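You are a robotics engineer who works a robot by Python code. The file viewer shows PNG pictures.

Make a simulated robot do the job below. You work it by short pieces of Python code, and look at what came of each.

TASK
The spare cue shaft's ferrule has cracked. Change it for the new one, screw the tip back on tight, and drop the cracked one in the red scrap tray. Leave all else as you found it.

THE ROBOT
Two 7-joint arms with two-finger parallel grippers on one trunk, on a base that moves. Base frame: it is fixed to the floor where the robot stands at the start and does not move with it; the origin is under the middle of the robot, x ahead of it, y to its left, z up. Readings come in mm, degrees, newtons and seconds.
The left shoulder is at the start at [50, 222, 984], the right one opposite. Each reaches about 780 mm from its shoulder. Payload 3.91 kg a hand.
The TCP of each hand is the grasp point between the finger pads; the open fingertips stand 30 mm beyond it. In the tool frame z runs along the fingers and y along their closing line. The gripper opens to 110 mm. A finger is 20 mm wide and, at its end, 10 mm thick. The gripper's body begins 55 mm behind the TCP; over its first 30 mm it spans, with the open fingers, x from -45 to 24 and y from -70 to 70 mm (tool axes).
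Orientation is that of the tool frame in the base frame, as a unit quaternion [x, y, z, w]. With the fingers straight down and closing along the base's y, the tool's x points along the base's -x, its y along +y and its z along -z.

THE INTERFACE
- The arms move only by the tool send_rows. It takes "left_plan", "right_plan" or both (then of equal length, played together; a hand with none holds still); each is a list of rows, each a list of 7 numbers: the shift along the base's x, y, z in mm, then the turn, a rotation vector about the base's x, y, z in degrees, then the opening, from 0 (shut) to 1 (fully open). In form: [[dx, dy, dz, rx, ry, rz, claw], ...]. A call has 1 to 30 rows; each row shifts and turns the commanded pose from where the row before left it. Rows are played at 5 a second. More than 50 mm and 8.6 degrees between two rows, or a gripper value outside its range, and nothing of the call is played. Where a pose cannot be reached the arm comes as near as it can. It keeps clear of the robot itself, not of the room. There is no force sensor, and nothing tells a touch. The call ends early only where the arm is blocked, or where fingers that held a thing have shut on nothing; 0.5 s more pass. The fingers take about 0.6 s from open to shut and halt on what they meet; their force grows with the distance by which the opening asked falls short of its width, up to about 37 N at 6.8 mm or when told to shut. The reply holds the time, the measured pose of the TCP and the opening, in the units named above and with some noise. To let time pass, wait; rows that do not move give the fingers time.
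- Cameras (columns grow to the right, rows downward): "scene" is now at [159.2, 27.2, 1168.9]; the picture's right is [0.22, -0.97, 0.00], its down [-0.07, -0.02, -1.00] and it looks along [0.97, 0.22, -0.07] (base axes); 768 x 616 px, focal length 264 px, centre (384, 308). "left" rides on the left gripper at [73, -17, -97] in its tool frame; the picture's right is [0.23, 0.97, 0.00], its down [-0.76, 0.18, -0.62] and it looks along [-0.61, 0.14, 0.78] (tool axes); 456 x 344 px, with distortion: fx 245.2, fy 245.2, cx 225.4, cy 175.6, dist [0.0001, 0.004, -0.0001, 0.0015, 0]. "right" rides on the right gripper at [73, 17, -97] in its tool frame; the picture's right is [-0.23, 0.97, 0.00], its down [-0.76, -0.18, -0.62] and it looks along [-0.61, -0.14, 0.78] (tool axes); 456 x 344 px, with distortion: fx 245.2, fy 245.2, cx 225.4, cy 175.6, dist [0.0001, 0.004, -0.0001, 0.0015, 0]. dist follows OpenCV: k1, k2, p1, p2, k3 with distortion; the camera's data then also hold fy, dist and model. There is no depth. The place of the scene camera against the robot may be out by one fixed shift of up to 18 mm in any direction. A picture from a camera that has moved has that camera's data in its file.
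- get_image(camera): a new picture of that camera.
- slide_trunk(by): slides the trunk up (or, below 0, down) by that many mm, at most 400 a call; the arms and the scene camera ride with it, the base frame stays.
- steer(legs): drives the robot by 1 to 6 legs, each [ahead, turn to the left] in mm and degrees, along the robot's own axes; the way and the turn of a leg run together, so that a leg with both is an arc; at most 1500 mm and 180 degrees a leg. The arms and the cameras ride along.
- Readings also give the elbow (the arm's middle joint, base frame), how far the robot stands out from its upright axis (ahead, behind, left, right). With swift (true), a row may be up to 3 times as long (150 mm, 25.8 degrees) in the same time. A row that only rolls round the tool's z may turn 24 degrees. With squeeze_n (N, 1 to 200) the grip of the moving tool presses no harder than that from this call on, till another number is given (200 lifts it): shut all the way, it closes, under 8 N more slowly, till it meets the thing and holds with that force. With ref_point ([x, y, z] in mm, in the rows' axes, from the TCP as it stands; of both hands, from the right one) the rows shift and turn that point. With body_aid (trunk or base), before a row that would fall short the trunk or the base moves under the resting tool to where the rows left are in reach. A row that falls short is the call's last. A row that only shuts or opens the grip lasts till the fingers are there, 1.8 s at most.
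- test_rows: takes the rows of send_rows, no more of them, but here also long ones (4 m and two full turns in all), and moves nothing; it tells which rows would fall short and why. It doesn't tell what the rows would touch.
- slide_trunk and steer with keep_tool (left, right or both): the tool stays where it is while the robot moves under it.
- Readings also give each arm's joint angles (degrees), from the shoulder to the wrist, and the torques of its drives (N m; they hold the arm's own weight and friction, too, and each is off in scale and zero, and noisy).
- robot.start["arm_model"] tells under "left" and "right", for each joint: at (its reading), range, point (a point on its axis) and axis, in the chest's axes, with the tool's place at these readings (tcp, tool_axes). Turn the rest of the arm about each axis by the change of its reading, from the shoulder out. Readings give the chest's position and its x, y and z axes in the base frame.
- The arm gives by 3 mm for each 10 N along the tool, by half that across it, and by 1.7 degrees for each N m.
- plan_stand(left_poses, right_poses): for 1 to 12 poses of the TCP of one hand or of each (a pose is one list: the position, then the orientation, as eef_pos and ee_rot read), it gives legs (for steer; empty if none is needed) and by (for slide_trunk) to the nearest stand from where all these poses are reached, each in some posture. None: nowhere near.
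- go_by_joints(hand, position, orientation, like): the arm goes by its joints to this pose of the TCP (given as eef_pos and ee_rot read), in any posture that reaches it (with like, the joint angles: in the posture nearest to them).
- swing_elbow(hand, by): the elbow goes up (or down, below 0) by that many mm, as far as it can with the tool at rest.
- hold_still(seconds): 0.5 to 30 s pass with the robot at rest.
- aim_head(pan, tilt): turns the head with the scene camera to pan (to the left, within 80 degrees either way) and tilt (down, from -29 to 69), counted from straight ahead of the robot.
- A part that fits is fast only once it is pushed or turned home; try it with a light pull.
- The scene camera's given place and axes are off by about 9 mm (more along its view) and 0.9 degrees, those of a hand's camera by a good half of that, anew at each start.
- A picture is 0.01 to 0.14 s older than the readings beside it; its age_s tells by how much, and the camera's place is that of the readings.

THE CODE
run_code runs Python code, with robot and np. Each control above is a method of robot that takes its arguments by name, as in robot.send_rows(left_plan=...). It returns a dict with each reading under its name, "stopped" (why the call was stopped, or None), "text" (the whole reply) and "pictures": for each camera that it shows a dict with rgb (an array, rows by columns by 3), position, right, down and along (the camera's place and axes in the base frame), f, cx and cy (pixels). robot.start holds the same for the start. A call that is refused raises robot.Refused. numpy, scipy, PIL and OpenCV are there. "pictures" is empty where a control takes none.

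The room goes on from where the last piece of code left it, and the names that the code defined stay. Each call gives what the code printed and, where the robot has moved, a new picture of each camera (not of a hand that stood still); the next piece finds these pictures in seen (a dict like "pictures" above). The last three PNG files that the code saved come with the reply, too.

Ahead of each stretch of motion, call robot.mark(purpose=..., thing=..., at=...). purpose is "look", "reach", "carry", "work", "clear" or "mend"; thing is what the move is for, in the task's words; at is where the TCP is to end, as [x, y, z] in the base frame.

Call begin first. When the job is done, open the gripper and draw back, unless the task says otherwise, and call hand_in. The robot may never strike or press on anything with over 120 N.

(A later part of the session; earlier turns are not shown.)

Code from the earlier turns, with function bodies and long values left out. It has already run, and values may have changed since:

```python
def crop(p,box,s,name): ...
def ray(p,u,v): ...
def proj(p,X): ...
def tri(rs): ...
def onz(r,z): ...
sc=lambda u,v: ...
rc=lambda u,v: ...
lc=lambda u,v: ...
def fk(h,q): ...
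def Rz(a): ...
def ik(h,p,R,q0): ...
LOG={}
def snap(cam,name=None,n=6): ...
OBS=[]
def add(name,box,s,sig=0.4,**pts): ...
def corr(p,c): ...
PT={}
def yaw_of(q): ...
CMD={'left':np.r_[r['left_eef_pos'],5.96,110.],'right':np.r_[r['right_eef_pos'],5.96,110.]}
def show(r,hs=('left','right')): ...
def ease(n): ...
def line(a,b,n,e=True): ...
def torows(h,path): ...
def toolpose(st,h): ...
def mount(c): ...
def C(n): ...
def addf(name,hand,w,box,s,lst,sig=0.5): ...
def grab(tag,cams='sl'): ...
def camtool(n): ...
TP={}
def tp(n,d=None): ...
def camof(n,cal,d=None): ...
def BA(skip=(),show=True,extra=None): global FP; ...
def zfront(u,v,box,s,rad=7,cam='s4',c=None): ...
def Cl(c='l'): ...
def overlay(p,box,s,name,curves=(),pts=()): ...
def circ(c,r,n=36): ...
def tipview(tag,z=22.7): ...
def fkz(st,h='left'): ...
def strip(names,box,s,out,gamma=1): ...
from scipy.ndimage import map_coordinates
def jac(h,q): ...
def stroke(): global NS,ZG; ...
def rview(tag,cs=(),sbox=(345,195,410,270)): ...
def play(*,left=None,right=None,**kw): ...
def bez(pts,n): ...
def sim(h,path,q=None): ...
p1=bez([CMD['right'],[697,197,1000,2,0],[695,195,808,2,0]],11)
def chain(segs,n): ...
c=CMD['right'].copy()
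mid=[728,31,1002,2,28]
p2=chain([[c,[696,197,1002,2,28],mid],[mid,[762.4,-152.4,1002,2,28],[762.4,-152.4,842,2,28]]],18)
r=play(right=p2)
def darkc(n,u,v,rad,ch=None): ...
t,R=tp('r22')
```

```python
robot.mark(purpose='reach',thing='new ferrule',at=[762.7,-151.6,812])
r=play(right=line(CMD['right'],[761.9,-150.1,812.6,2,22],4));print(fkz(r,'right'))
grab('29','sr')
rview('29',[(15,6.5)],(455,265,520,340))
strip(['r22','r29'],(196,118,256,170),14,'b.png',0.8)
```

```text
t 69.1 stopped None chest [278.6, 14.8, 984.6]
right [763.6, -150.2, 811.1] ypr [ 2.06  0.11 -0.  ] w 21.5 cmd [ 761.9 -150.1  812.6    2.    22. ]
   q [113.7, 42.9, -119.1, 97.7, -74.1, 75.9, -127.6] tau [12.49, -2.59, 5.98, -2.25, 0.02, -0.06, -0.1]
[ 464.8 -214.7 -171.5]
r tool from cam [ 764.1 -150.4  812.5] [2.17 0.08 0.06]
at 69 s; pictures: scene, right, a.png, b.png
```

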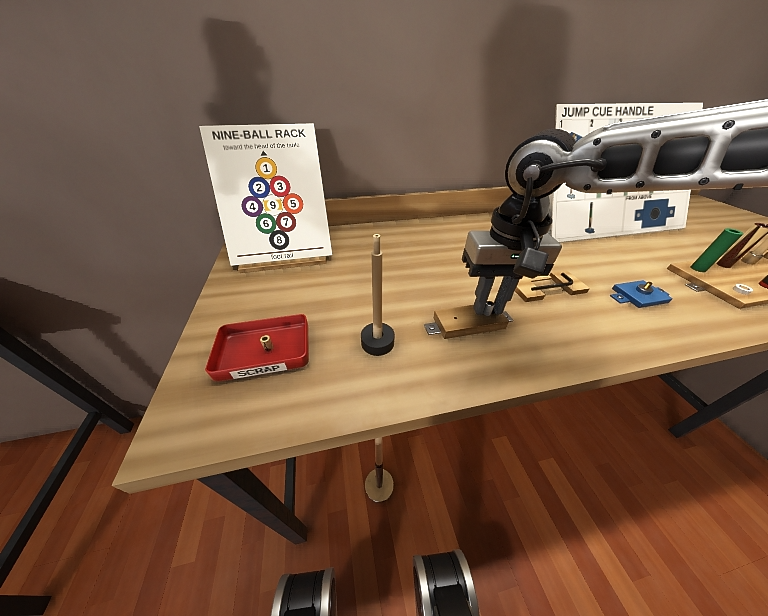

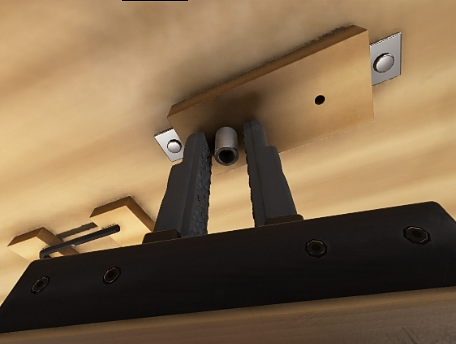

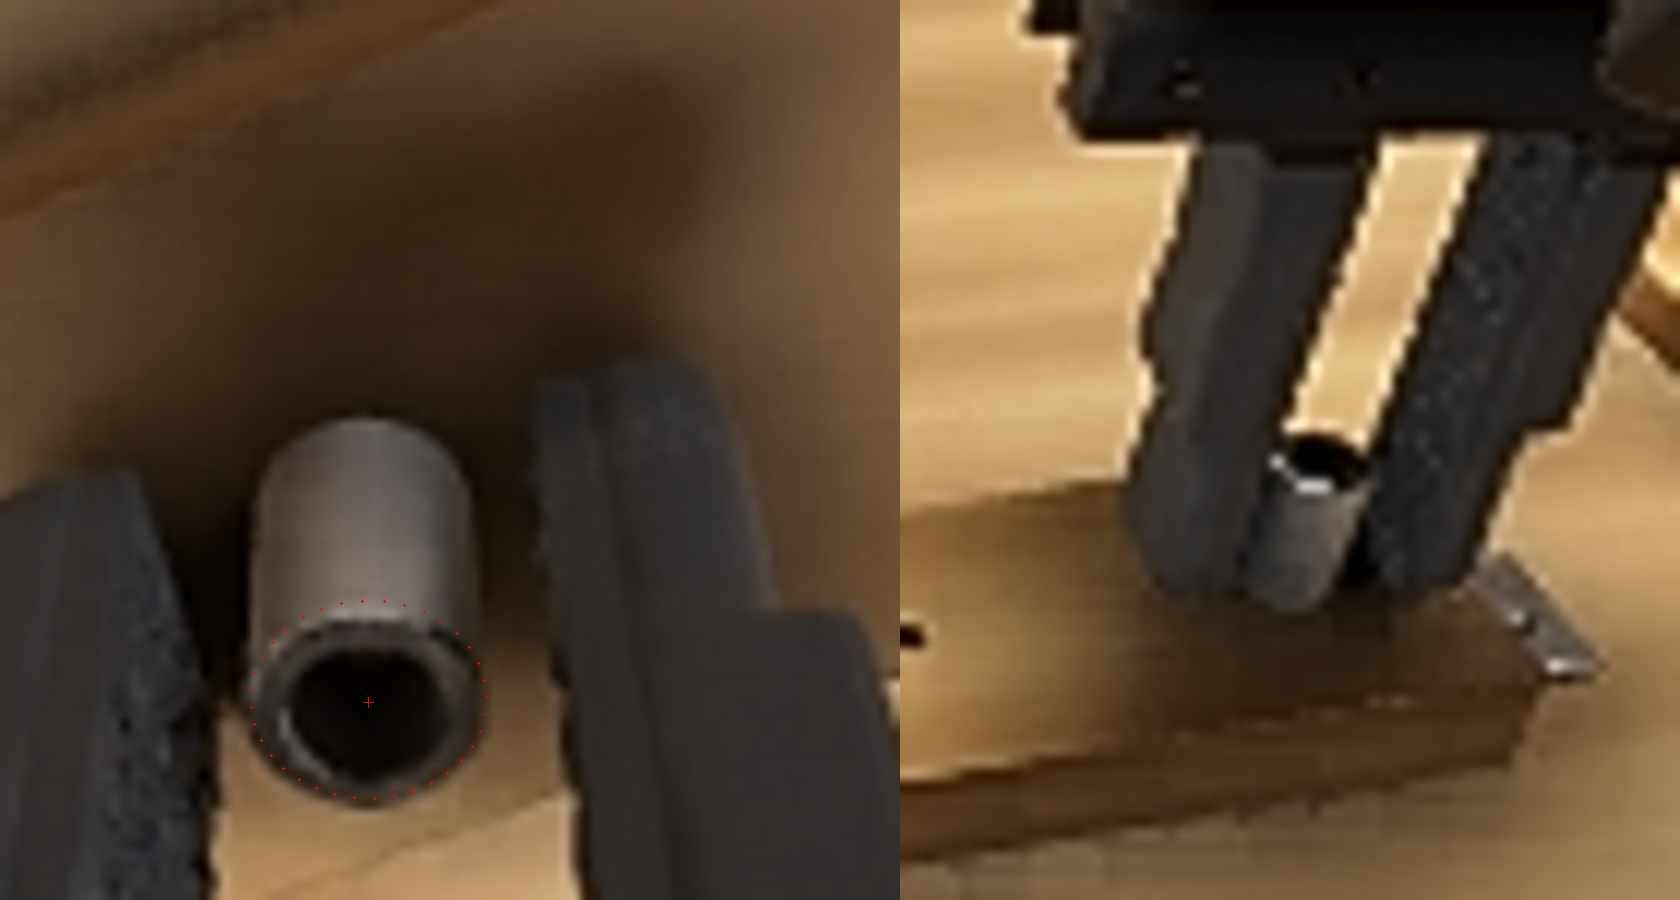

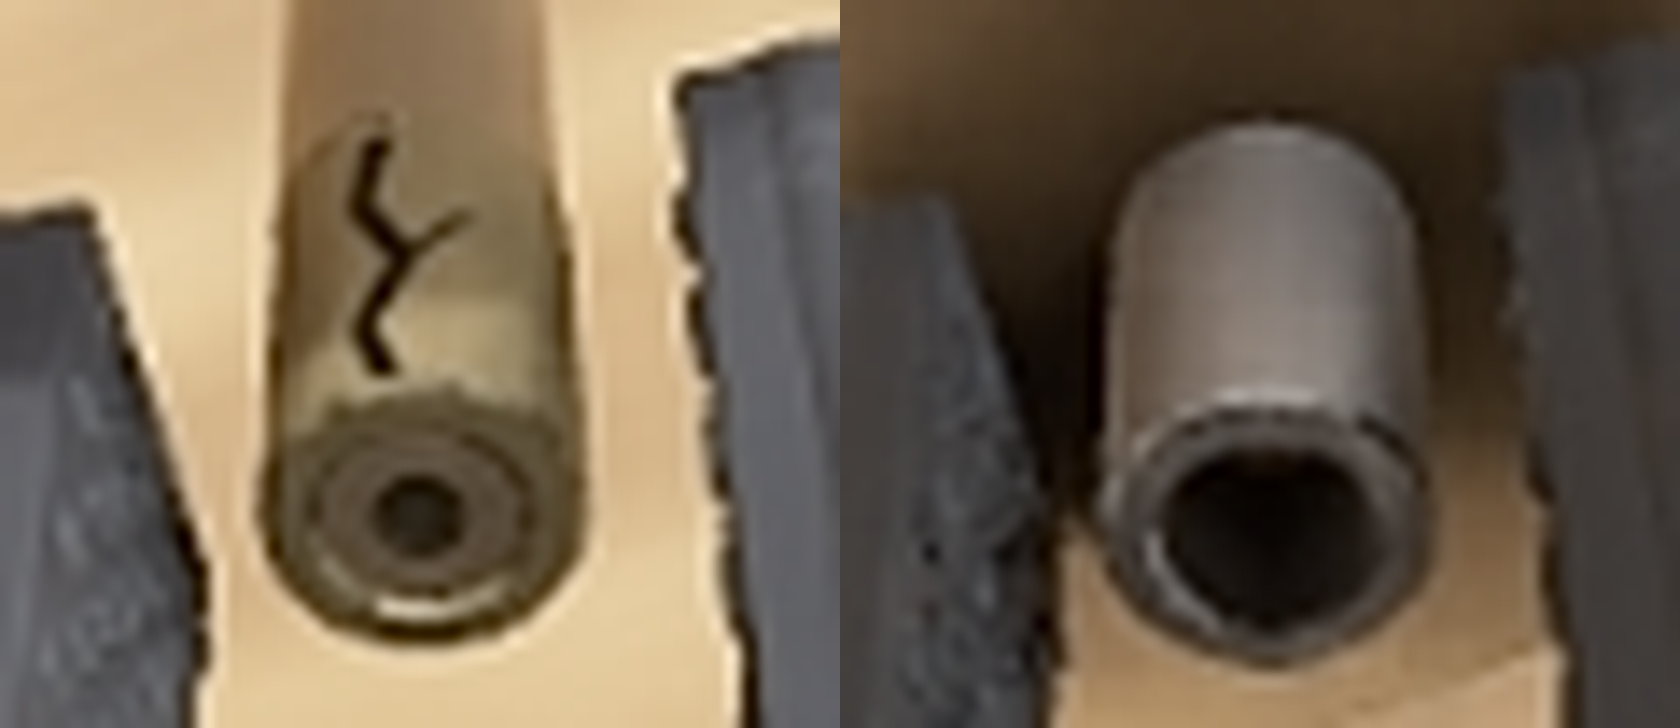

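```python
robot.mark(purpose='carry',thing='new ferrule',at=[710.7,30.9,988])
c=CMD['right'].copy();c[4]=0
r=play(right=[c]);grab('30','r')
assert 10<r['right_width']<14
up=c+[0,0,28,0,0]
p3=[c+[0,0,5,0,0],c+[0,0,14,0,0],up]+bez([up,[761.9,-150.1,1000,2,0],[718,5,1015,2,0],[710.5,30.9,988,2,0]],11)
print(np.round(p3))
r=play(right=p3);print(fkz(r,'right'))
grab('31','sr')
rview('31',[(15,6.5)])
strip(['r25','r31'],(202,96,252,170),14,'b.png',0.8)
strip(['s25','s31'],(355,198,400,262),16,'c.png',0.8)
```

```text
t 69.7 stopped None chest [278.5, 14.8, 984.6]
right [763.6, -150.2, 811.1] ypr [ 2.06  0.11 -0.  ] w 11.8 cmd [ 761.9 -150.1  812.6    2.     0. ]
   q [113.7, 42.9, -119.1, 97.7, -74.1, 75.9, -127.6] tau [12.89, -2.38, 6.01, -2.26, 0.02, -0.01, -0.02]
r tool from cam [ 764.1 -150.4  812.5] [2.18 0.07 0.06]
[[ 762. -150.  818.    2.    0.]
 [ 762. -150.  827.    2.    0.]
 [ 762. -150.  841.    2.    0.]
 [ 762. -150.  857.    2.    0.]
 [ 761. -147.  879.    2.    0.]
 [ 759. -140.  904.    2.    0.]
 [ 756. -128.  931.    2.    0.]
 [ 750. -109.  956.    2.    0.]
 [ 743.  -84.  976.    2.    0.]
 [ 735.  -57.  990.    2.    0.]
 [ 728.  -29.  997.    2.    0.]
 [ 720.   -4.  999.    2.    0.]
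 [ 714.   17.  996.    2.    0.]
 [ 710.   31.  988.    2.    0.]]
t 73.1 stopped None chest [278.1, 15.6, 985.3]
right [712.8, 33.0, 988.4] ypr [2.06 0.12 0.11] w 11.9 cmd [710.5  30.9 988.    2.    0. ]
   q [127.5, 14.1, -105.4, 81.1, -53.5, 91.4, -113.5] tau [12.75, 1.08, 5.09, -3.44, 0.05, -0.02, -0.07]
[433.2 -28.5   3.2]
r tool from cam [711.9  31.2 988.9] [2.1  0.14 0.11]
at 73 s; pictures: scene, right, a.png, b.png, c.png
```

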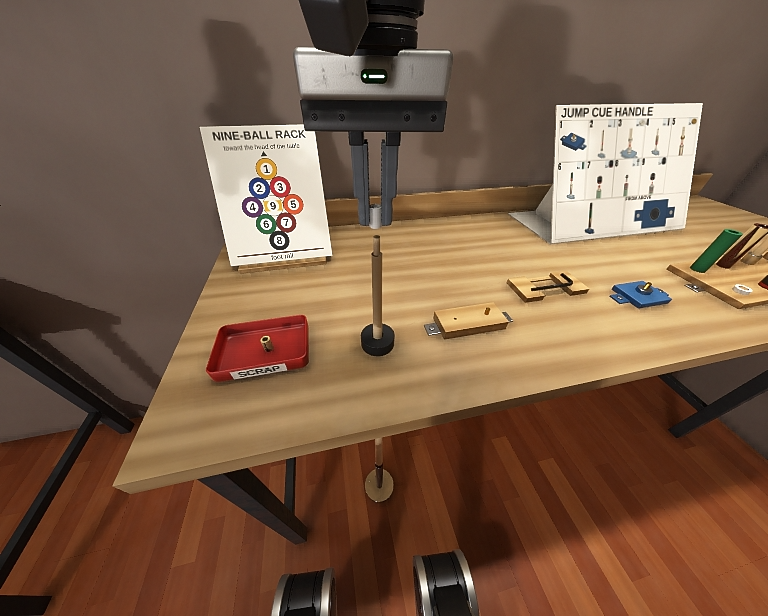

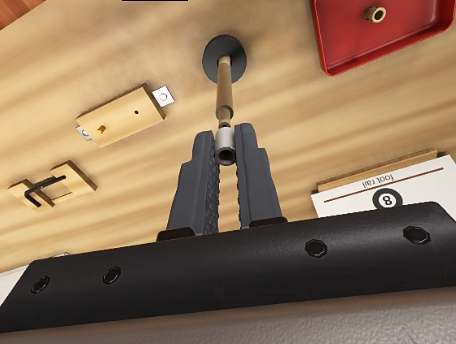

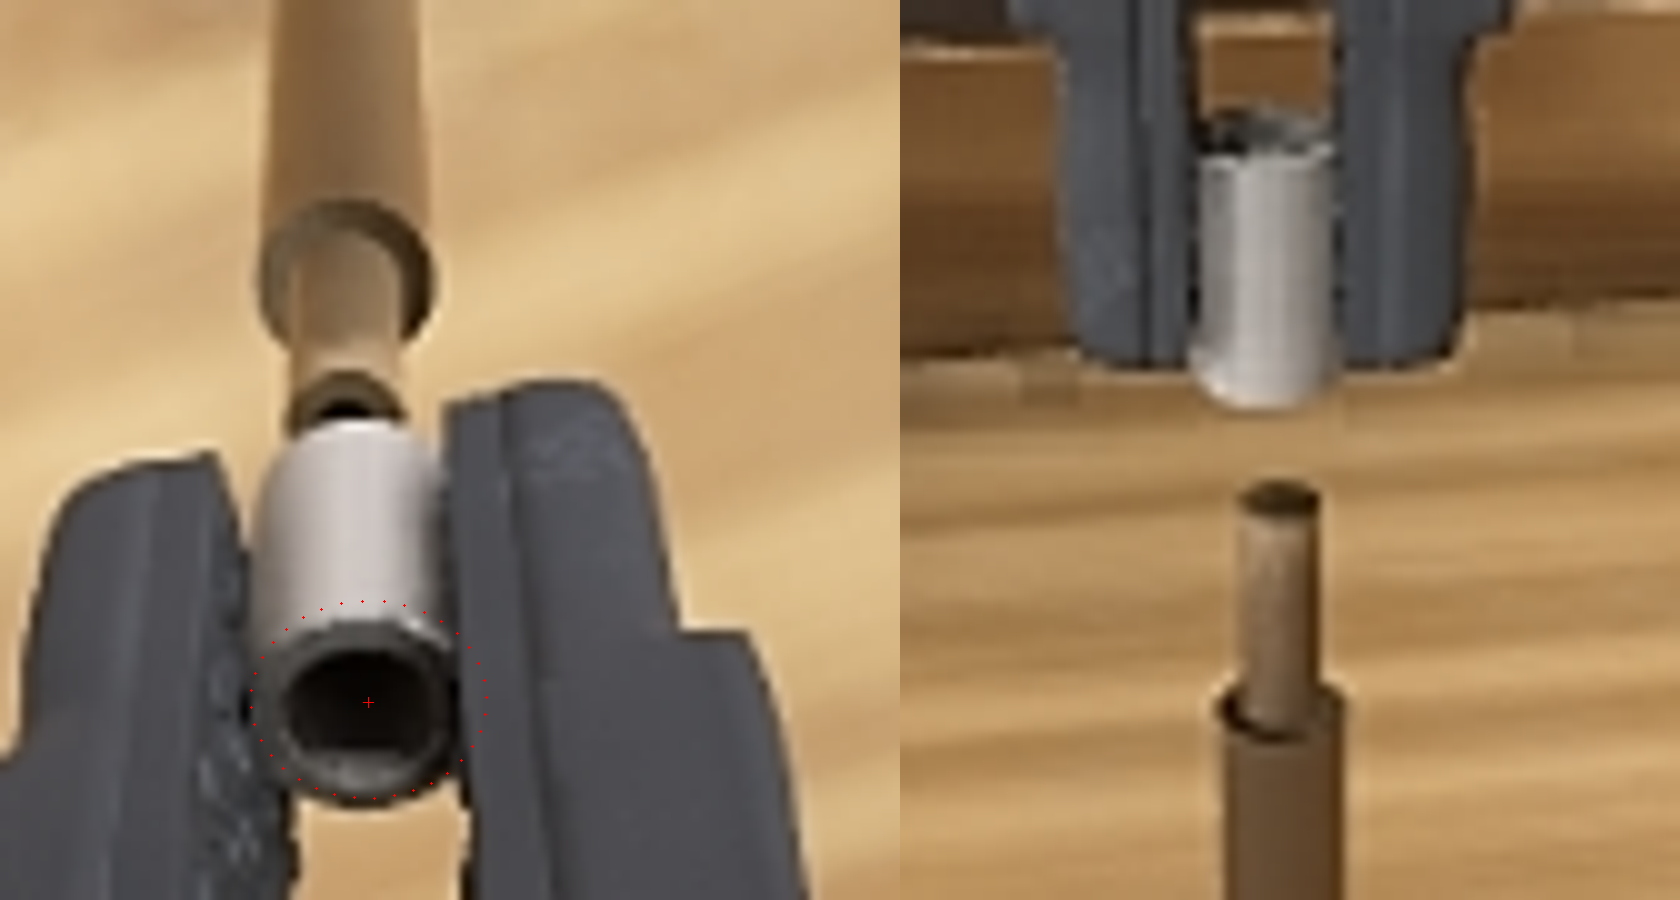

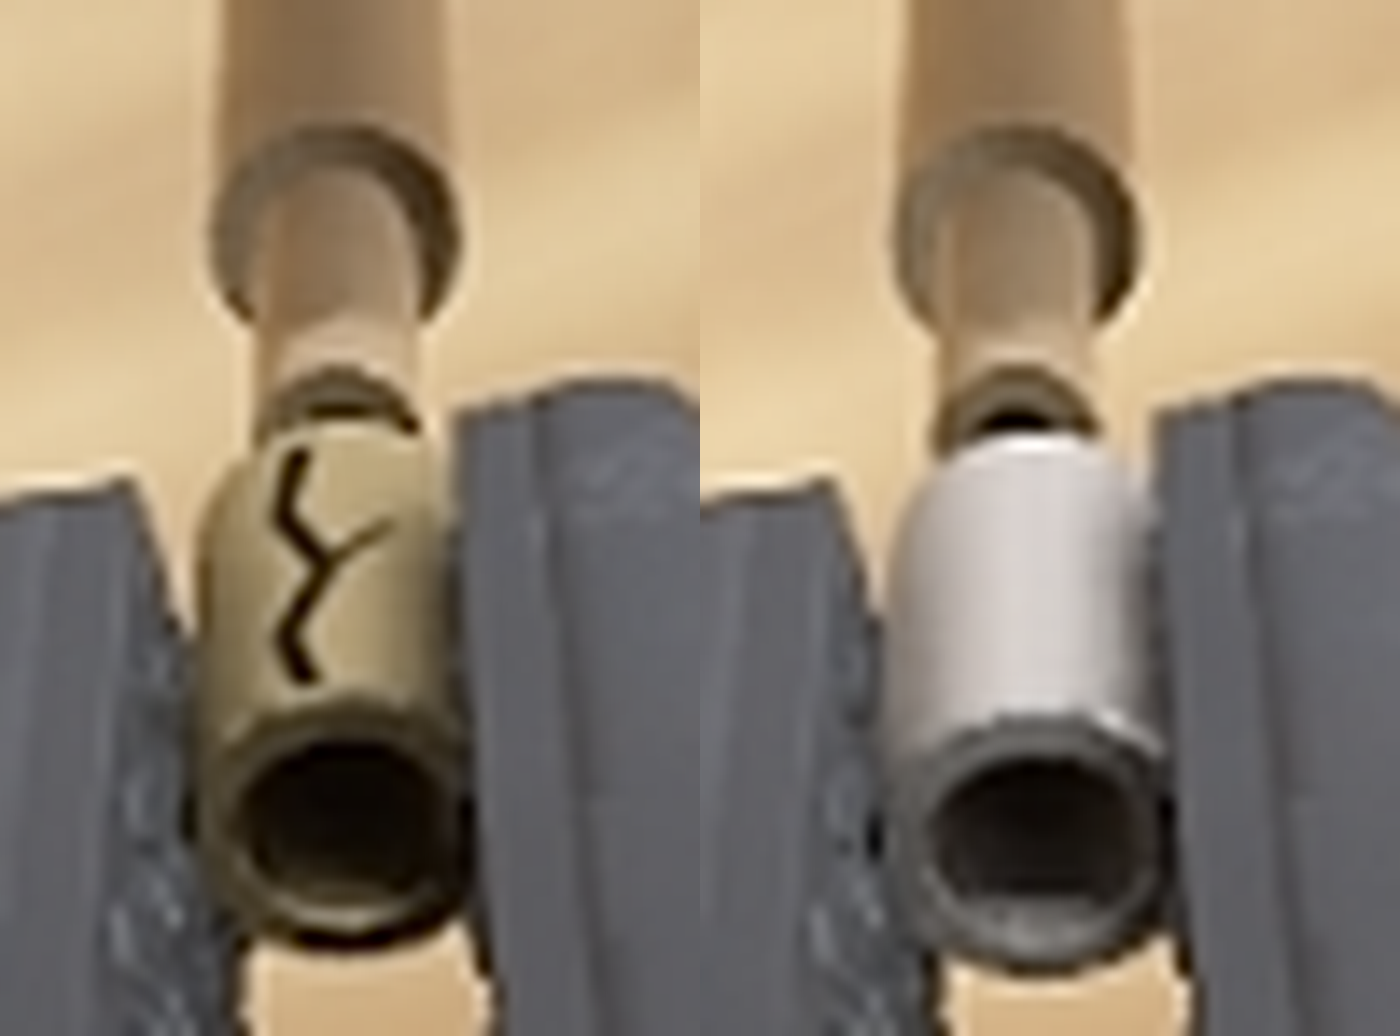

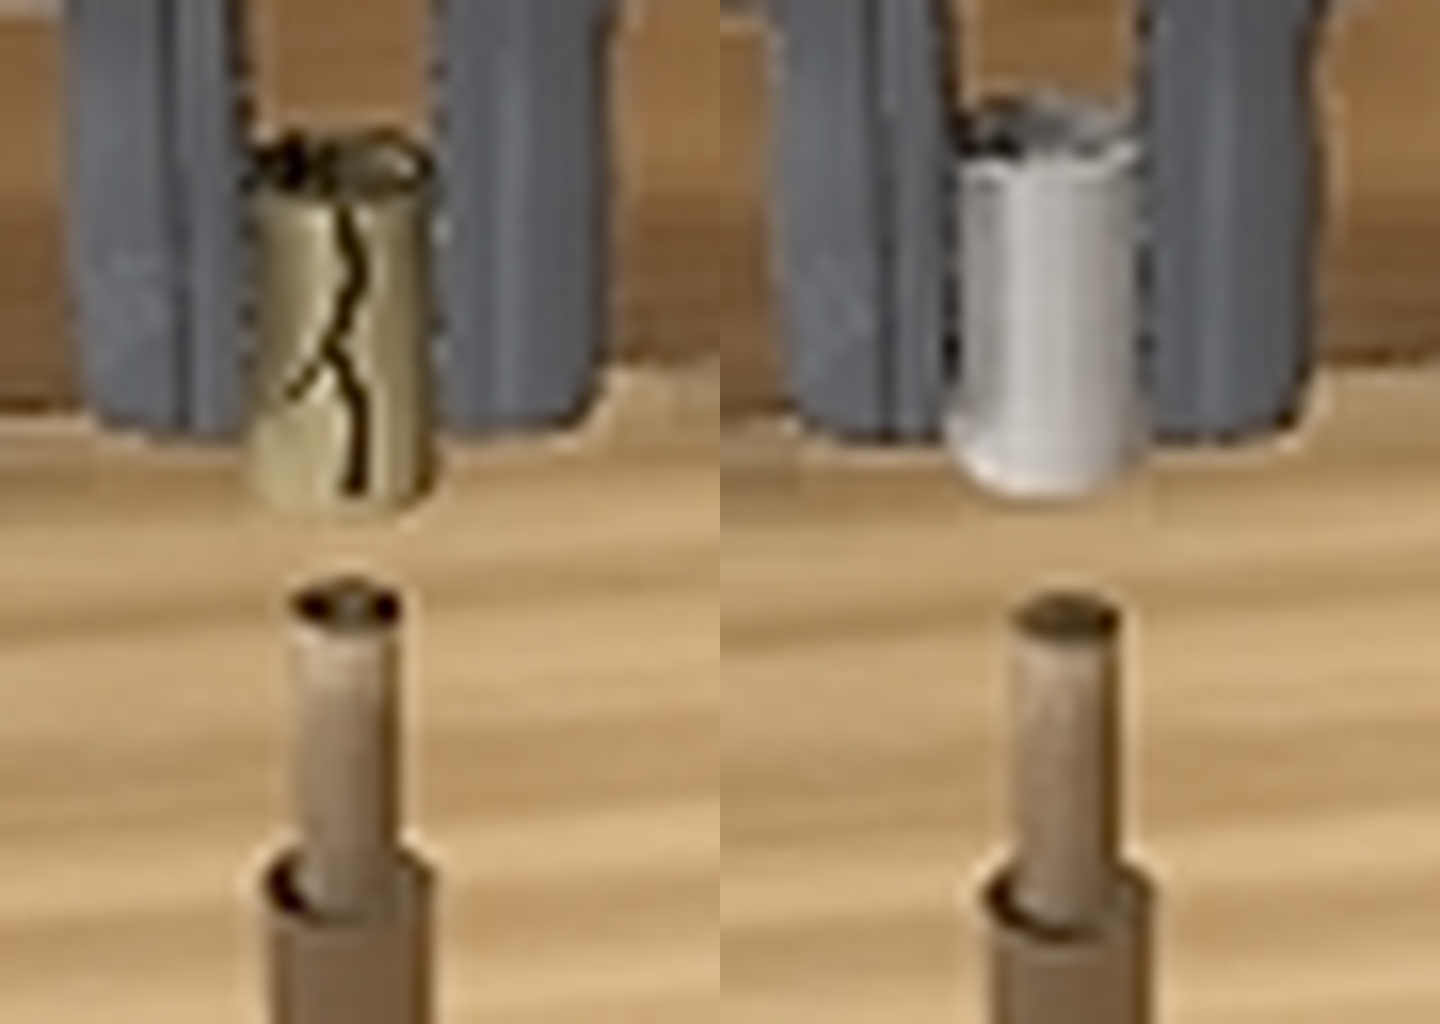

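```python
from scipy.ndimage import gaussian_filter1d
from scipy.signal import find_peaks
def edges(n,u,v0,v1,w=1.5,thr=8):
    v=np.arange(v0,v1,.05);f=LOG[n]['f32']
    pr=np.stack([np.mean([map_coordinates(f[...,c],[v,np.full_like(v,u+k)],order=3) for k in np.linspace(-w,w,7)],0) for c in range(3)],1)
    g=np.linalg.norm(gaussian_filter1d(pr,8,axis=0,order=1)/.05,axis=1)
    pk,_=find_peaks(g,height=thr,prominence=thr*.6)
    print(n,u,[(round(float(v[i]),2),int(g[i])) for i in pk])
edges('r23',225.7,100,168,2);edges('r25',225.6,100,168,2);edges('r31',224.2,100,126,2);edges('r31',225.5,124,168,2)
edges('s23',376,228,260,1.5,15);edges('s25',375.9,202,260,1.5,15);edges('s31',375,202,232,1.5,15);edges('s31',376.1,232,260,1.5,15)
for n in('s23','s25','s31'):
    for u in(365,387): edges(n,u,220,254,1.5,40)
c=C('s31');X=PT['top']
for z in (-22,0,10,32): print(z,'scene dv/dx,dv/dz,du/dy',(proj(c,X+[1,0,z])-proj(c,X+[0,0,z]))[0,1].round(3),(proj(c,X+[0,0,z+1])-proj(c,X+[0,0,z]))[0,1].round(3),(proj(c,X+[0,1,z])-proj(c,X+[0,0,z]))[0,0].round(3))
```

```text
r23 225.7 [(125.5, 10), (133.8, 46), (135.7, 24), (138.85, 49), (142.95, 21), (144.2, 14), (145.65, 92), (148.4, 10), (151.6, 41), (157.45, 25), (159.0, 22), (160.35, 125), (161.8, 140), (163.7, 204), (165.8, 20)]
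r25 225.6 [(104.45, 51), (107.65, 40), (118.4, 54), (121.7, 121), (124.25, 57), (125.6, 185), (127.15, 33), (128.8, 10), (133.85, 82), (135.75, 45), (138.65, 29), (143.0, 22), (145.6, 84), (148.5, 43), (158.35, 31), (160.3, 97), (161.75, 138), (163.7, 185), (165.75, 22)]
r31 224.2 [(103.1, 9), (104.5, 54), (107.8, 33), (119.9, 46), (121.55, 138), (123.05, 20), (124.9, 93)]
r31 225.5 [(124.9, 75), (126.5, 294), (127.95, 49), (146.5, 145), (149.5, 93), (159.7, 71), (163.8, 82), (165.5, 207), (166.9, 40)]
s23 376 [(228.65, 30), (230.85, 29), (232.55, 164), (234.4, 24), (236.1, 24), (237.55, 73), (239.2, 15), (241.75, 15), (244.75, 23), (246.45, 19), (253.4, 35), (254.55, 15), (255.6, 29)]
s25 375.9 [(204.15, 20), (205.9, 64), (210.3, 82), (211.9, 38), (213.65, 15), (216.45, 27), (219.3, 24), (220.5, 40), (221.65, 19), (222.9, 28), (227.05, 17), (228.5, 65), (230.55, 25), (233.6, 122), (237.05, 108), (240.6, 30), (254.25, 33), (255.6, 30)]
s31 375 [(204.5, 28), (207.4, 93), (228.4, 91), (229.8, 39)]
s31 376.1 [(234.55, 117), (237.75, 99), (239.95, 23), (255.15, 58), (256.6, 65), (257.9, 16)]
s23 365 [(249.1, 40), (250.55, 180)]
s23 387 [(250.45, 237), (251.9, 73)]
s25 365 [(225.2, 58)]
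s25 387 [(224.75, 68)]
s31 365 [(224.2, 40), (225.5, 113), (226.8, 45)]
s31 387 [(225.4, 86)]
-22 scene dv/dx,dv/dz,du/dy -0.439 -0.748 -0.848
0 scene dv/dx,dv/dz,du/dy -0.418 -0.825 -0.891
10 scene dv/dx,dv/dz,du/dy -0.407 -0.864 -0.911
32 scene dv/dx,dv/dz,du/dy -0.375 -0.96 -0.96
at 73 s; pictures: none, as the robot has not moved
```

```python
cr=Cl('r')
def tz(u,v,z,c=None):
    o,d=ray(cr if c is None else c,u,v);return (o+d*(z-o[2])/d[2]).round(2)
def hedges(n,v,u0,u1,w=1,thr=12):
    u=np.arange(u0,u1,.05);f=LOG[n]['f32']
    pr=np.stack([np.mean([map_coordinates(f[...,c],[np.full_like(u,v+k),u],order=3) for k in np.linspace(-w,w,7)],0) for c in range(3)],1)
    g=np.linalg.norm(gaussian_filter1d(pr,8,axis=0,order=1)/.05,axis=1)
    pk,_=find_peaks(g,height=thr,prominence=thr*.6)
    print(n,v,[(round(float(u[i]),2),int(g[i])) for i in pk])
c=C('s31')
print('finger rise px for 30mm',(proj(c,[701,43,958.2])-proj(c,[701,43,928.2]))[0,1])
print('r23 hole',tz(225.7,154.5,15),'ferrule bottom edge',tz(225.7,125.5,37),'top near/far',tz(225.7,145.65,15),tz(225.7,163.7,15))
for z in(44.5,45,45.5):print('r25',z,'shoulder edge',tz(225.6,104.45,z+22),'tenon foot',tz(225.6,107.65,z+22),'tenon edge',tz(225.6,121.7,z))
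for z in(15,13.5,12.3):print('r31 ferrule',z,'bottom edge',tz(225.5,126.5,z+22),'top near/far',tz(225.5,146.5,z),tz(225.5,165.5,z))
hedges('r25',112.5,210,240);hedges('r31',112.5,210,240);hedges('r25',120.5,210,240,.5);hedges('r31',120.5,210,240,.5)
hedges('r25',154.5,212,240);hedges('r31',155.7,212,240)
for n in('r28','r29'):
    t,R=tp(n) if n in TP else camtool(n)
crop(LOG['r28'],(160,10,400,160),6,'a.png');crop(LOG['r29'],(145,15,410,180),6,'b.png')
```

```text
finger rise px for 30mm -25.11977756851607
r23 hole [ 0.22 -0.31 15.  ] ferrule bottom edge [ 6.37  1.2  37.  ] top near/far [ 5.75  0.96 15.  ] [-5.86 -1.7  15.  ]
r25 44.5 shoulder edge [ 7.39  1.49 66.5 ] tenon foot [ 5.12  0.97 66.5 ] tenon edge [ 5.22  0.9  44.5 ]
r25 45 shoulder edge [ 7.19  1.44 67.  ] tenon foot [ 4.91  0.92 67.  ] tenon edge [ 4.98  0.85 45.  ]
r25 45.5 shoulder edge [ 6.99  1.4  67.5 ] tenon foot [ 4.7   0.88 67.5 ] tenon edge [ 4.74  0.8  45.5 ]
r31 ferrule 15 bottom edge [ 5.75  0.93 37.  ] top near/far [ 5.26  0.74 15.  ] [-7.07 -2.09 15.  ]
r31 ferrule 13.5 bottom edge [ 6.5  1.1 35.5] top near/far [ 6.17  0.94 13.5 ] [-5.99 -1.85 13.5 ]
r31 ferrule 12.3 bottom edge [ 7.11  1.23 34.3 ] top near/far [ 6.89  1.1  12.3 ] [-5.14 -1.66 12.3 ]
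r25 112.5 [(216.45, 111), (219.7, 22), (221.55, 14), (229.1, 24), (231.0, 83), (234.45, 171)]
r31 112.5 [(215.25, 109), (216.8, 14), (218.4, 31), (219.7, 26), (227.85, 16), (229.6, 89), (232.9, 156), (234.85, 16)]
r25 120.5 [(218.0, 14), (219.65, 106), (221.95, 51), (230.1, 14), (231.5, 56), (232.9, 15)]
r31 120.5 [(218.4, 111), (221.3, 36), (226.6, 14), (229.65, 52)]
r25 154.5 [(214.3, 64), (215.7, 51), (217.5, 23), (232.8, 14), (234.2, 21), (235.65, 88)]
r31 155.7 [(213.35, 77), (214.65, 74), (218.2, 36), (232.5, 15), (234.15, 28), (235.65, 82)]
at 73 s; pictures: a.png, b.png
```

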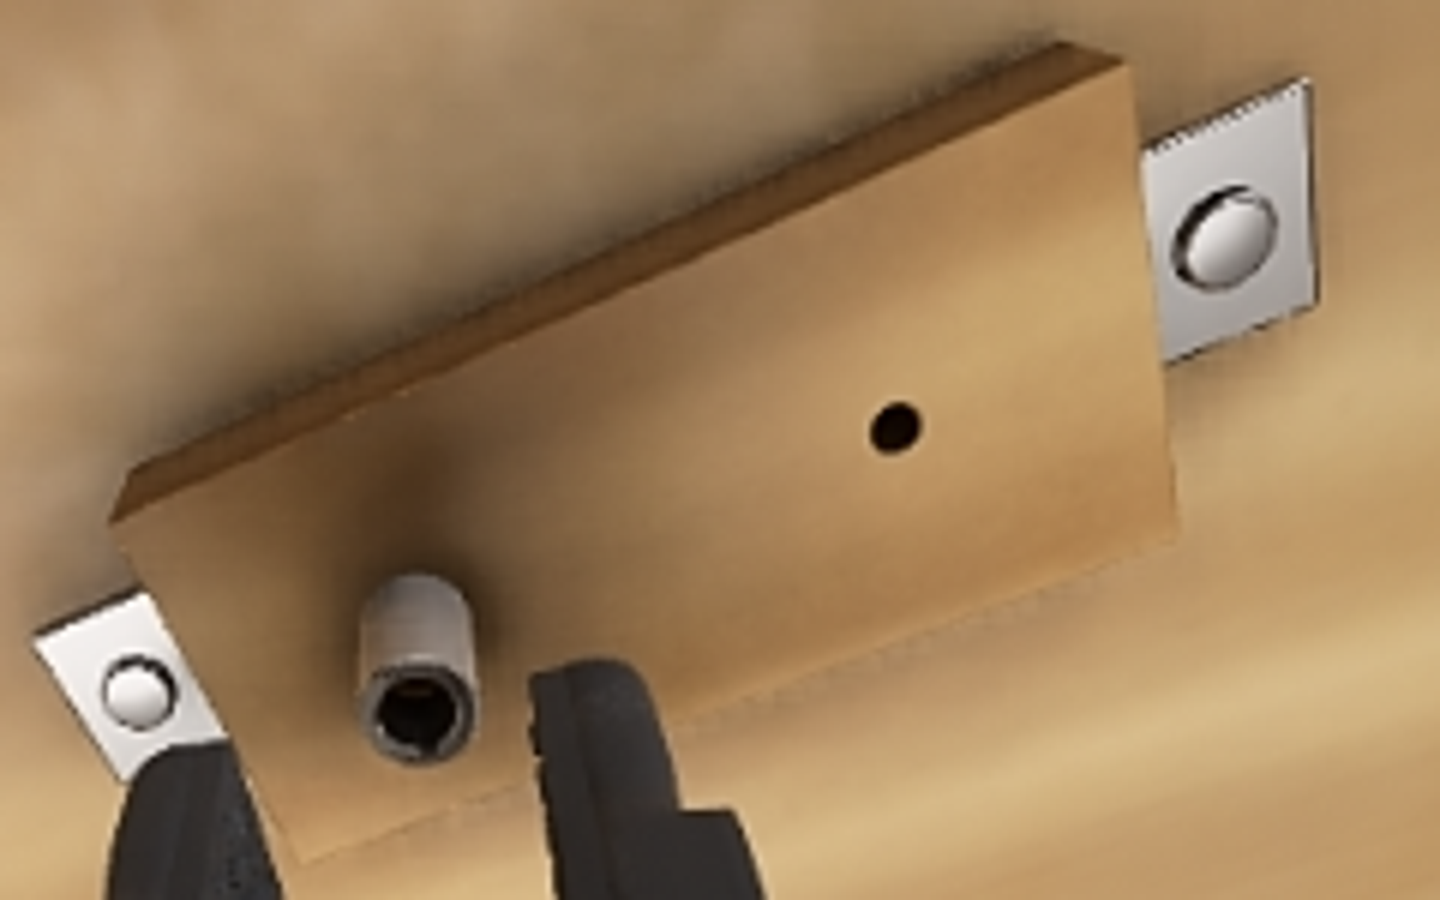

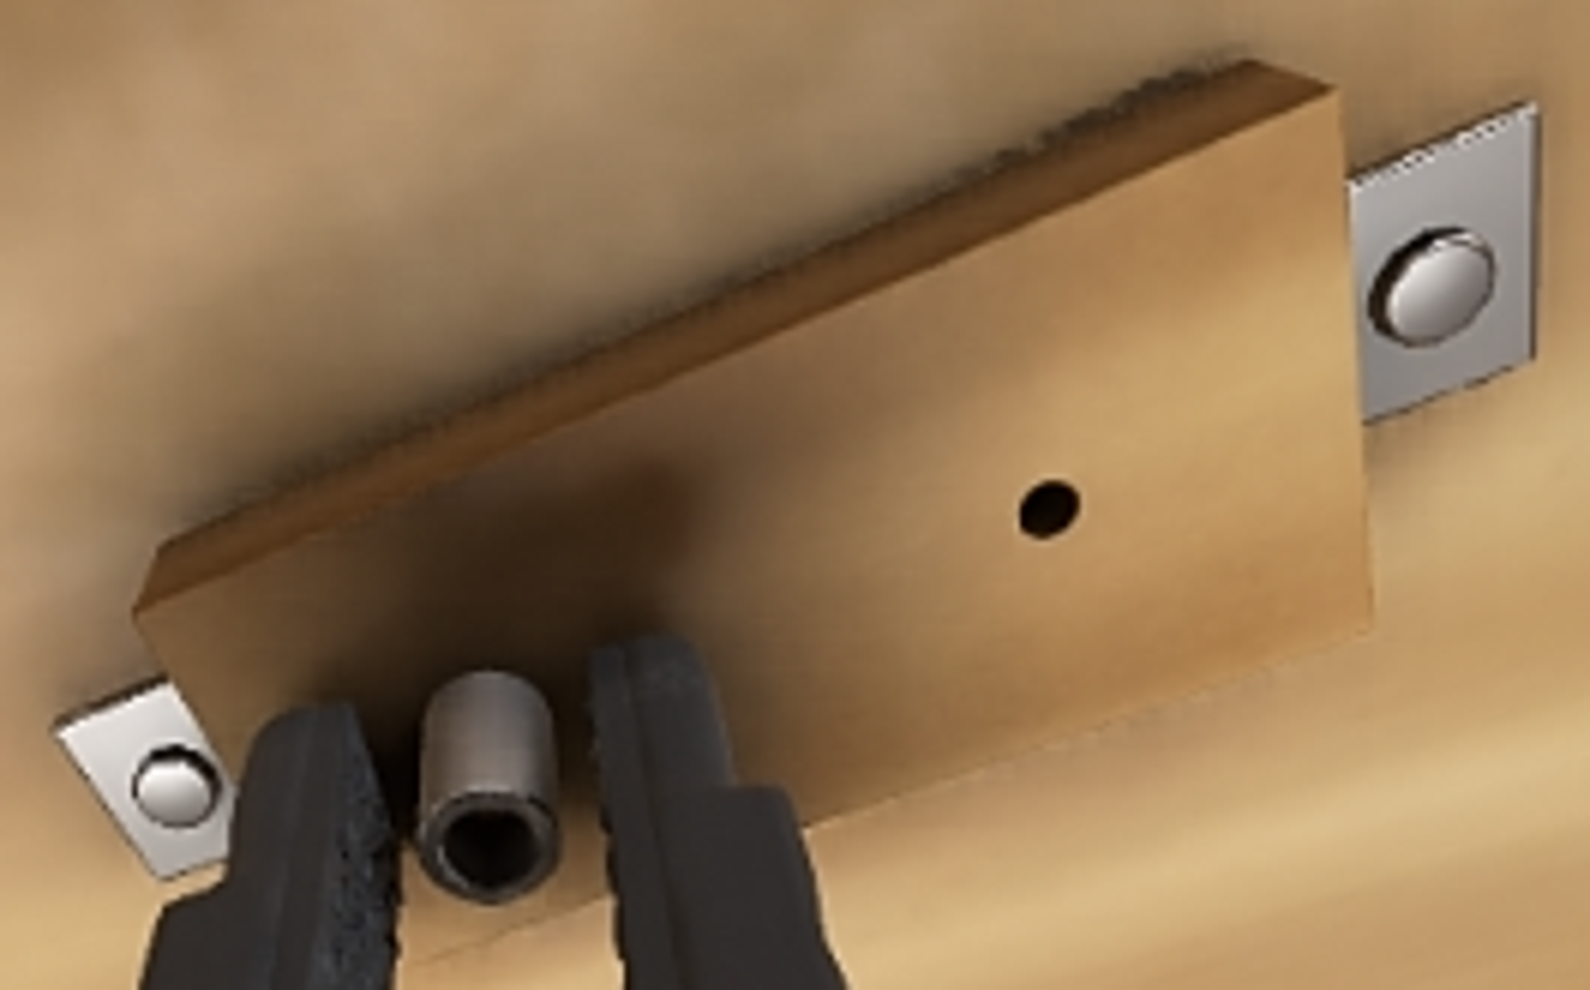

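```python
f29=lambda u,v,z:tz(145+u/6-.5,15+v/6-.5,z);f28=lambda u,v,z:tz(160+u/6-.5,10+v/6-.5,z)
print('BA block',np.linalg.norm(PT['bFL']-PT['bFR']),np.linalg.norm(PT['bFL']-PT['bBL']),np.linalg.norm(PT['scrL']-PT['scrR']),np.linalg.norm((PT['hole']-PT['new'])[:2]))
for z in(34,35.5,37):print(z,np.linalg.norm(f29(1338,88,z)-f29(131,612,z)).round(2),np.linalg.norm(f29(1338,88,z)-f29(1372,630,z)).round(2),np.linalg.norm((f29(1049,510,z)-f29(488,848,z-22))[:2]).round(2),f29(488,848,z-22))
for z in(63.5,65,66.5):print(z,np.linalg.norm(f28(1128,62,z)-f28(108,523,z)).round(2),np.linalg.norm(f28(1128,62,z)-f28(1176,541,z)).round(2),np.linalg.norm((f28(895,428,z)-f28(417,712,z-22))[:2]).round(2),f28(417,712,z-22))
print('tenon r31',[tz(224.05,112.5,z+22) for z in(45,45.6)],'r25',tz(225.45,112.5,67))
```

```text
BA block 109.84099280273666 48.674678594693695 134.8214673964679 56.75297187792795
34 109.03 49.62 56.21 [ 1.31  0.   12.  ]
35.5 110.28 50.18 56.91 [ 0.33 -0.21 13.5 ]
37 111.52 50.75 57.62 [-0.66 -0.43 15.  ]
63.5 109.06 49.75 55.87 [ 1.86  2.32 41.5 ]
65 110.08 50.22 56.42 [ 1.09  2.17 43.  ]
66.5 111.09 50.69 56.98 [ 0.32  2.02 44.5 ]
tenon r31 [array([ 1.63, -0.96, 67.  ]), array([ 1.37, -1.02, 67.6 ])] r25 [1.41e+00 1.00e-02 6.70e+01]
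at 73 s; pictures: none, as the robot has not moved
```

```python
robot.mark(purpose='carry',thing='new ferrule',at=[710.5,31,955.4])
path=[np.array([710.4,30.1,z,2,0]) for z in(984,980.5,978,976,973.5)]
r=play(right=path);print(fkz(r,'right'))
grab('32','sr');rview('32',[(12.8,6.5)])
```

```text
t 74.5 stopped None chest [278.1, 15.6, 985.3]
right [711.2, 31.2, 974.4] ypr [2.06 0.12 0.11] w 11.9 cmd [710.4  30.1 973.5   2.    0. ]
   q [126.3, 14.8, -105.9, 83.2, -54.6, 89.6, -112.7] tau [12.67, 0.78, 5.16, -3.5, 0.03, 0.03, -0.04]
[432.9 -29.6 -11.7]
r tool from cam [713.   30.7 974.4] [2.02 0.04 0.12]
at 74 s; pictures: scene, right, a.png
```

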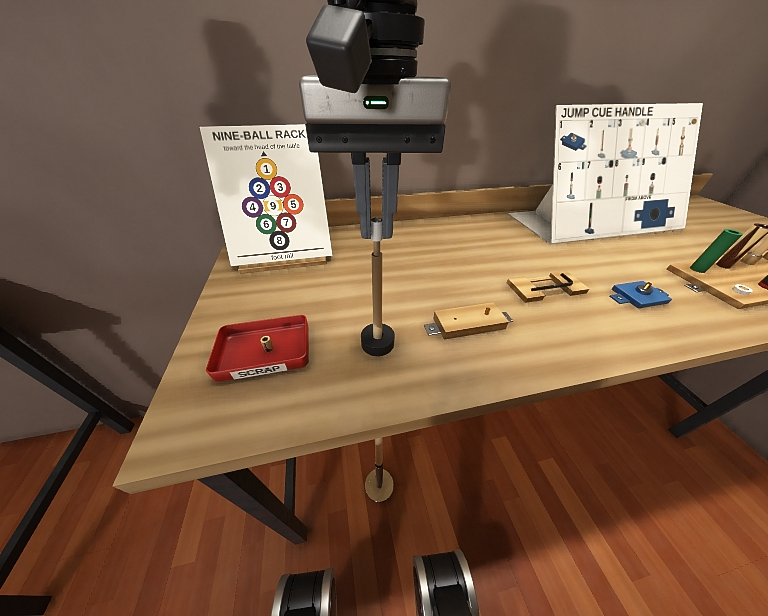

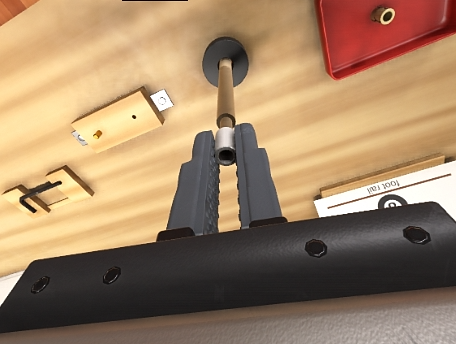

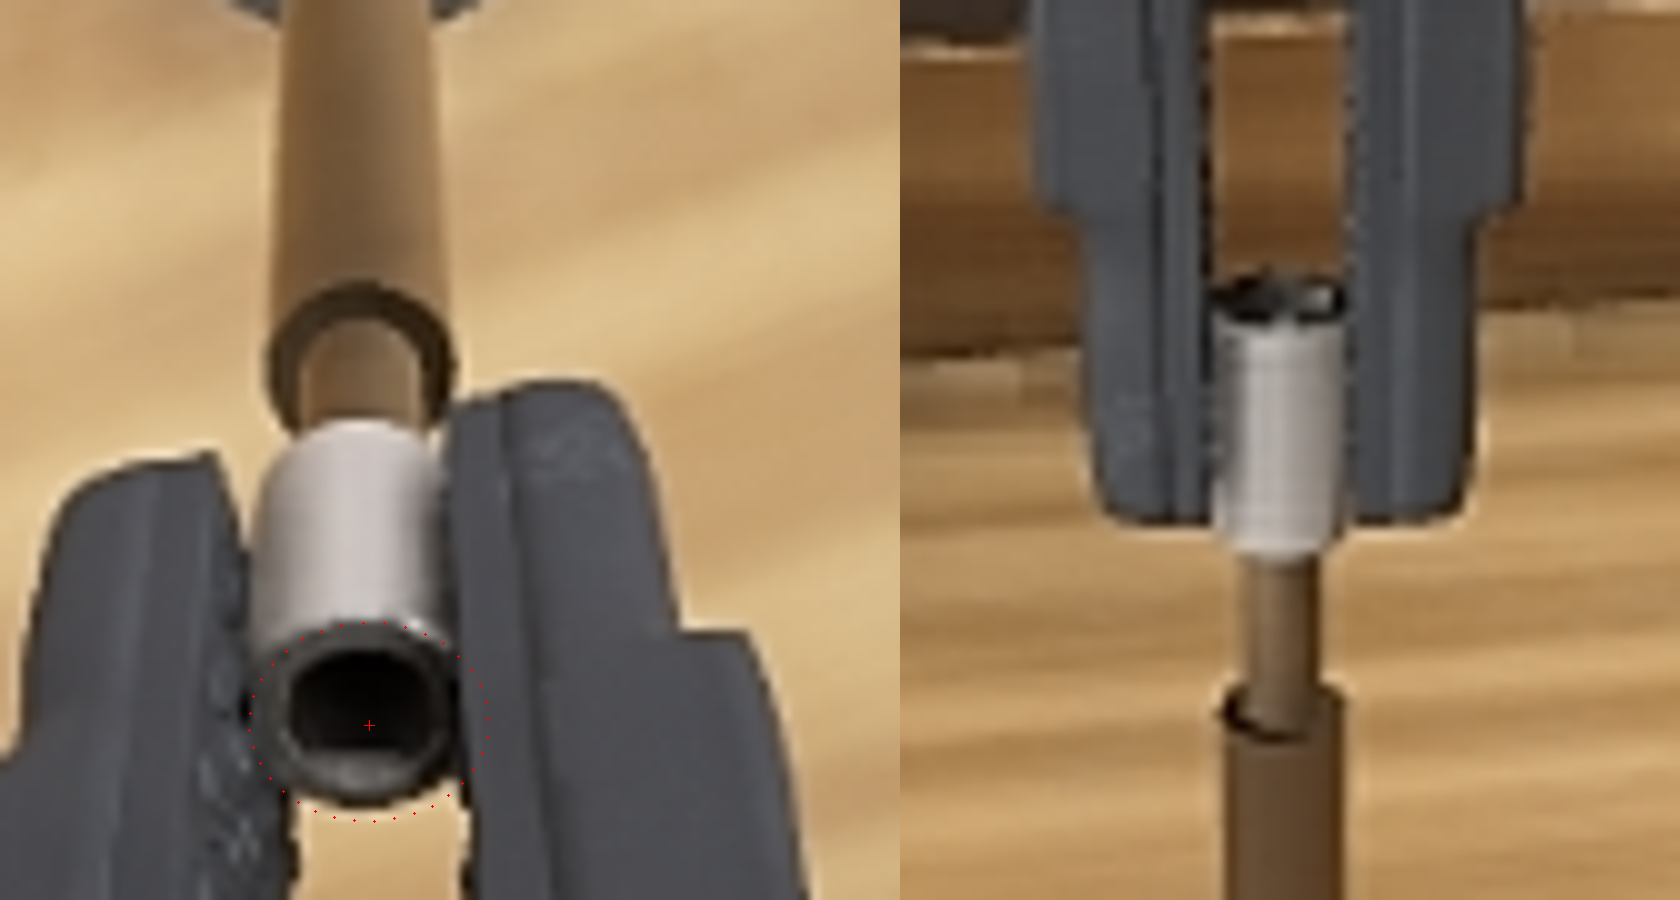

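```python
robot.mark(purpose='work',thing='new ferrule',at=[710.5,31,955.4])
path=[np.array([710.4,30.1,z,2,0]) for z in(969,963.5,959,956,954,952.3)]
r=play(right=path);print(fkz(r,'right'))
grab('33','sr');rview('33',[(12.8,6.5)])
```

```text
t 75.8 stopped None chest [277.9, 15.6, 985.4]
right [712.2, 32.1, 954.4] ypr [2.06 0.   0.11] w 11.9 cmd [710.4  30.1 952.3   2.    0. ]
   q [124.7, 15.3, -106.6, 85.4, -56.2, 87.2, -111.7] tau [10.5, 0.13, 3.98, -2.36, -0.04, -0.1, 0.02]
[433.3 -29.3 -30.8]
r tool from cam [712.2  30.7 953.5] [2.07 0.09 0.1 ]
at 76 s; pictures: scene, right, a.png
```

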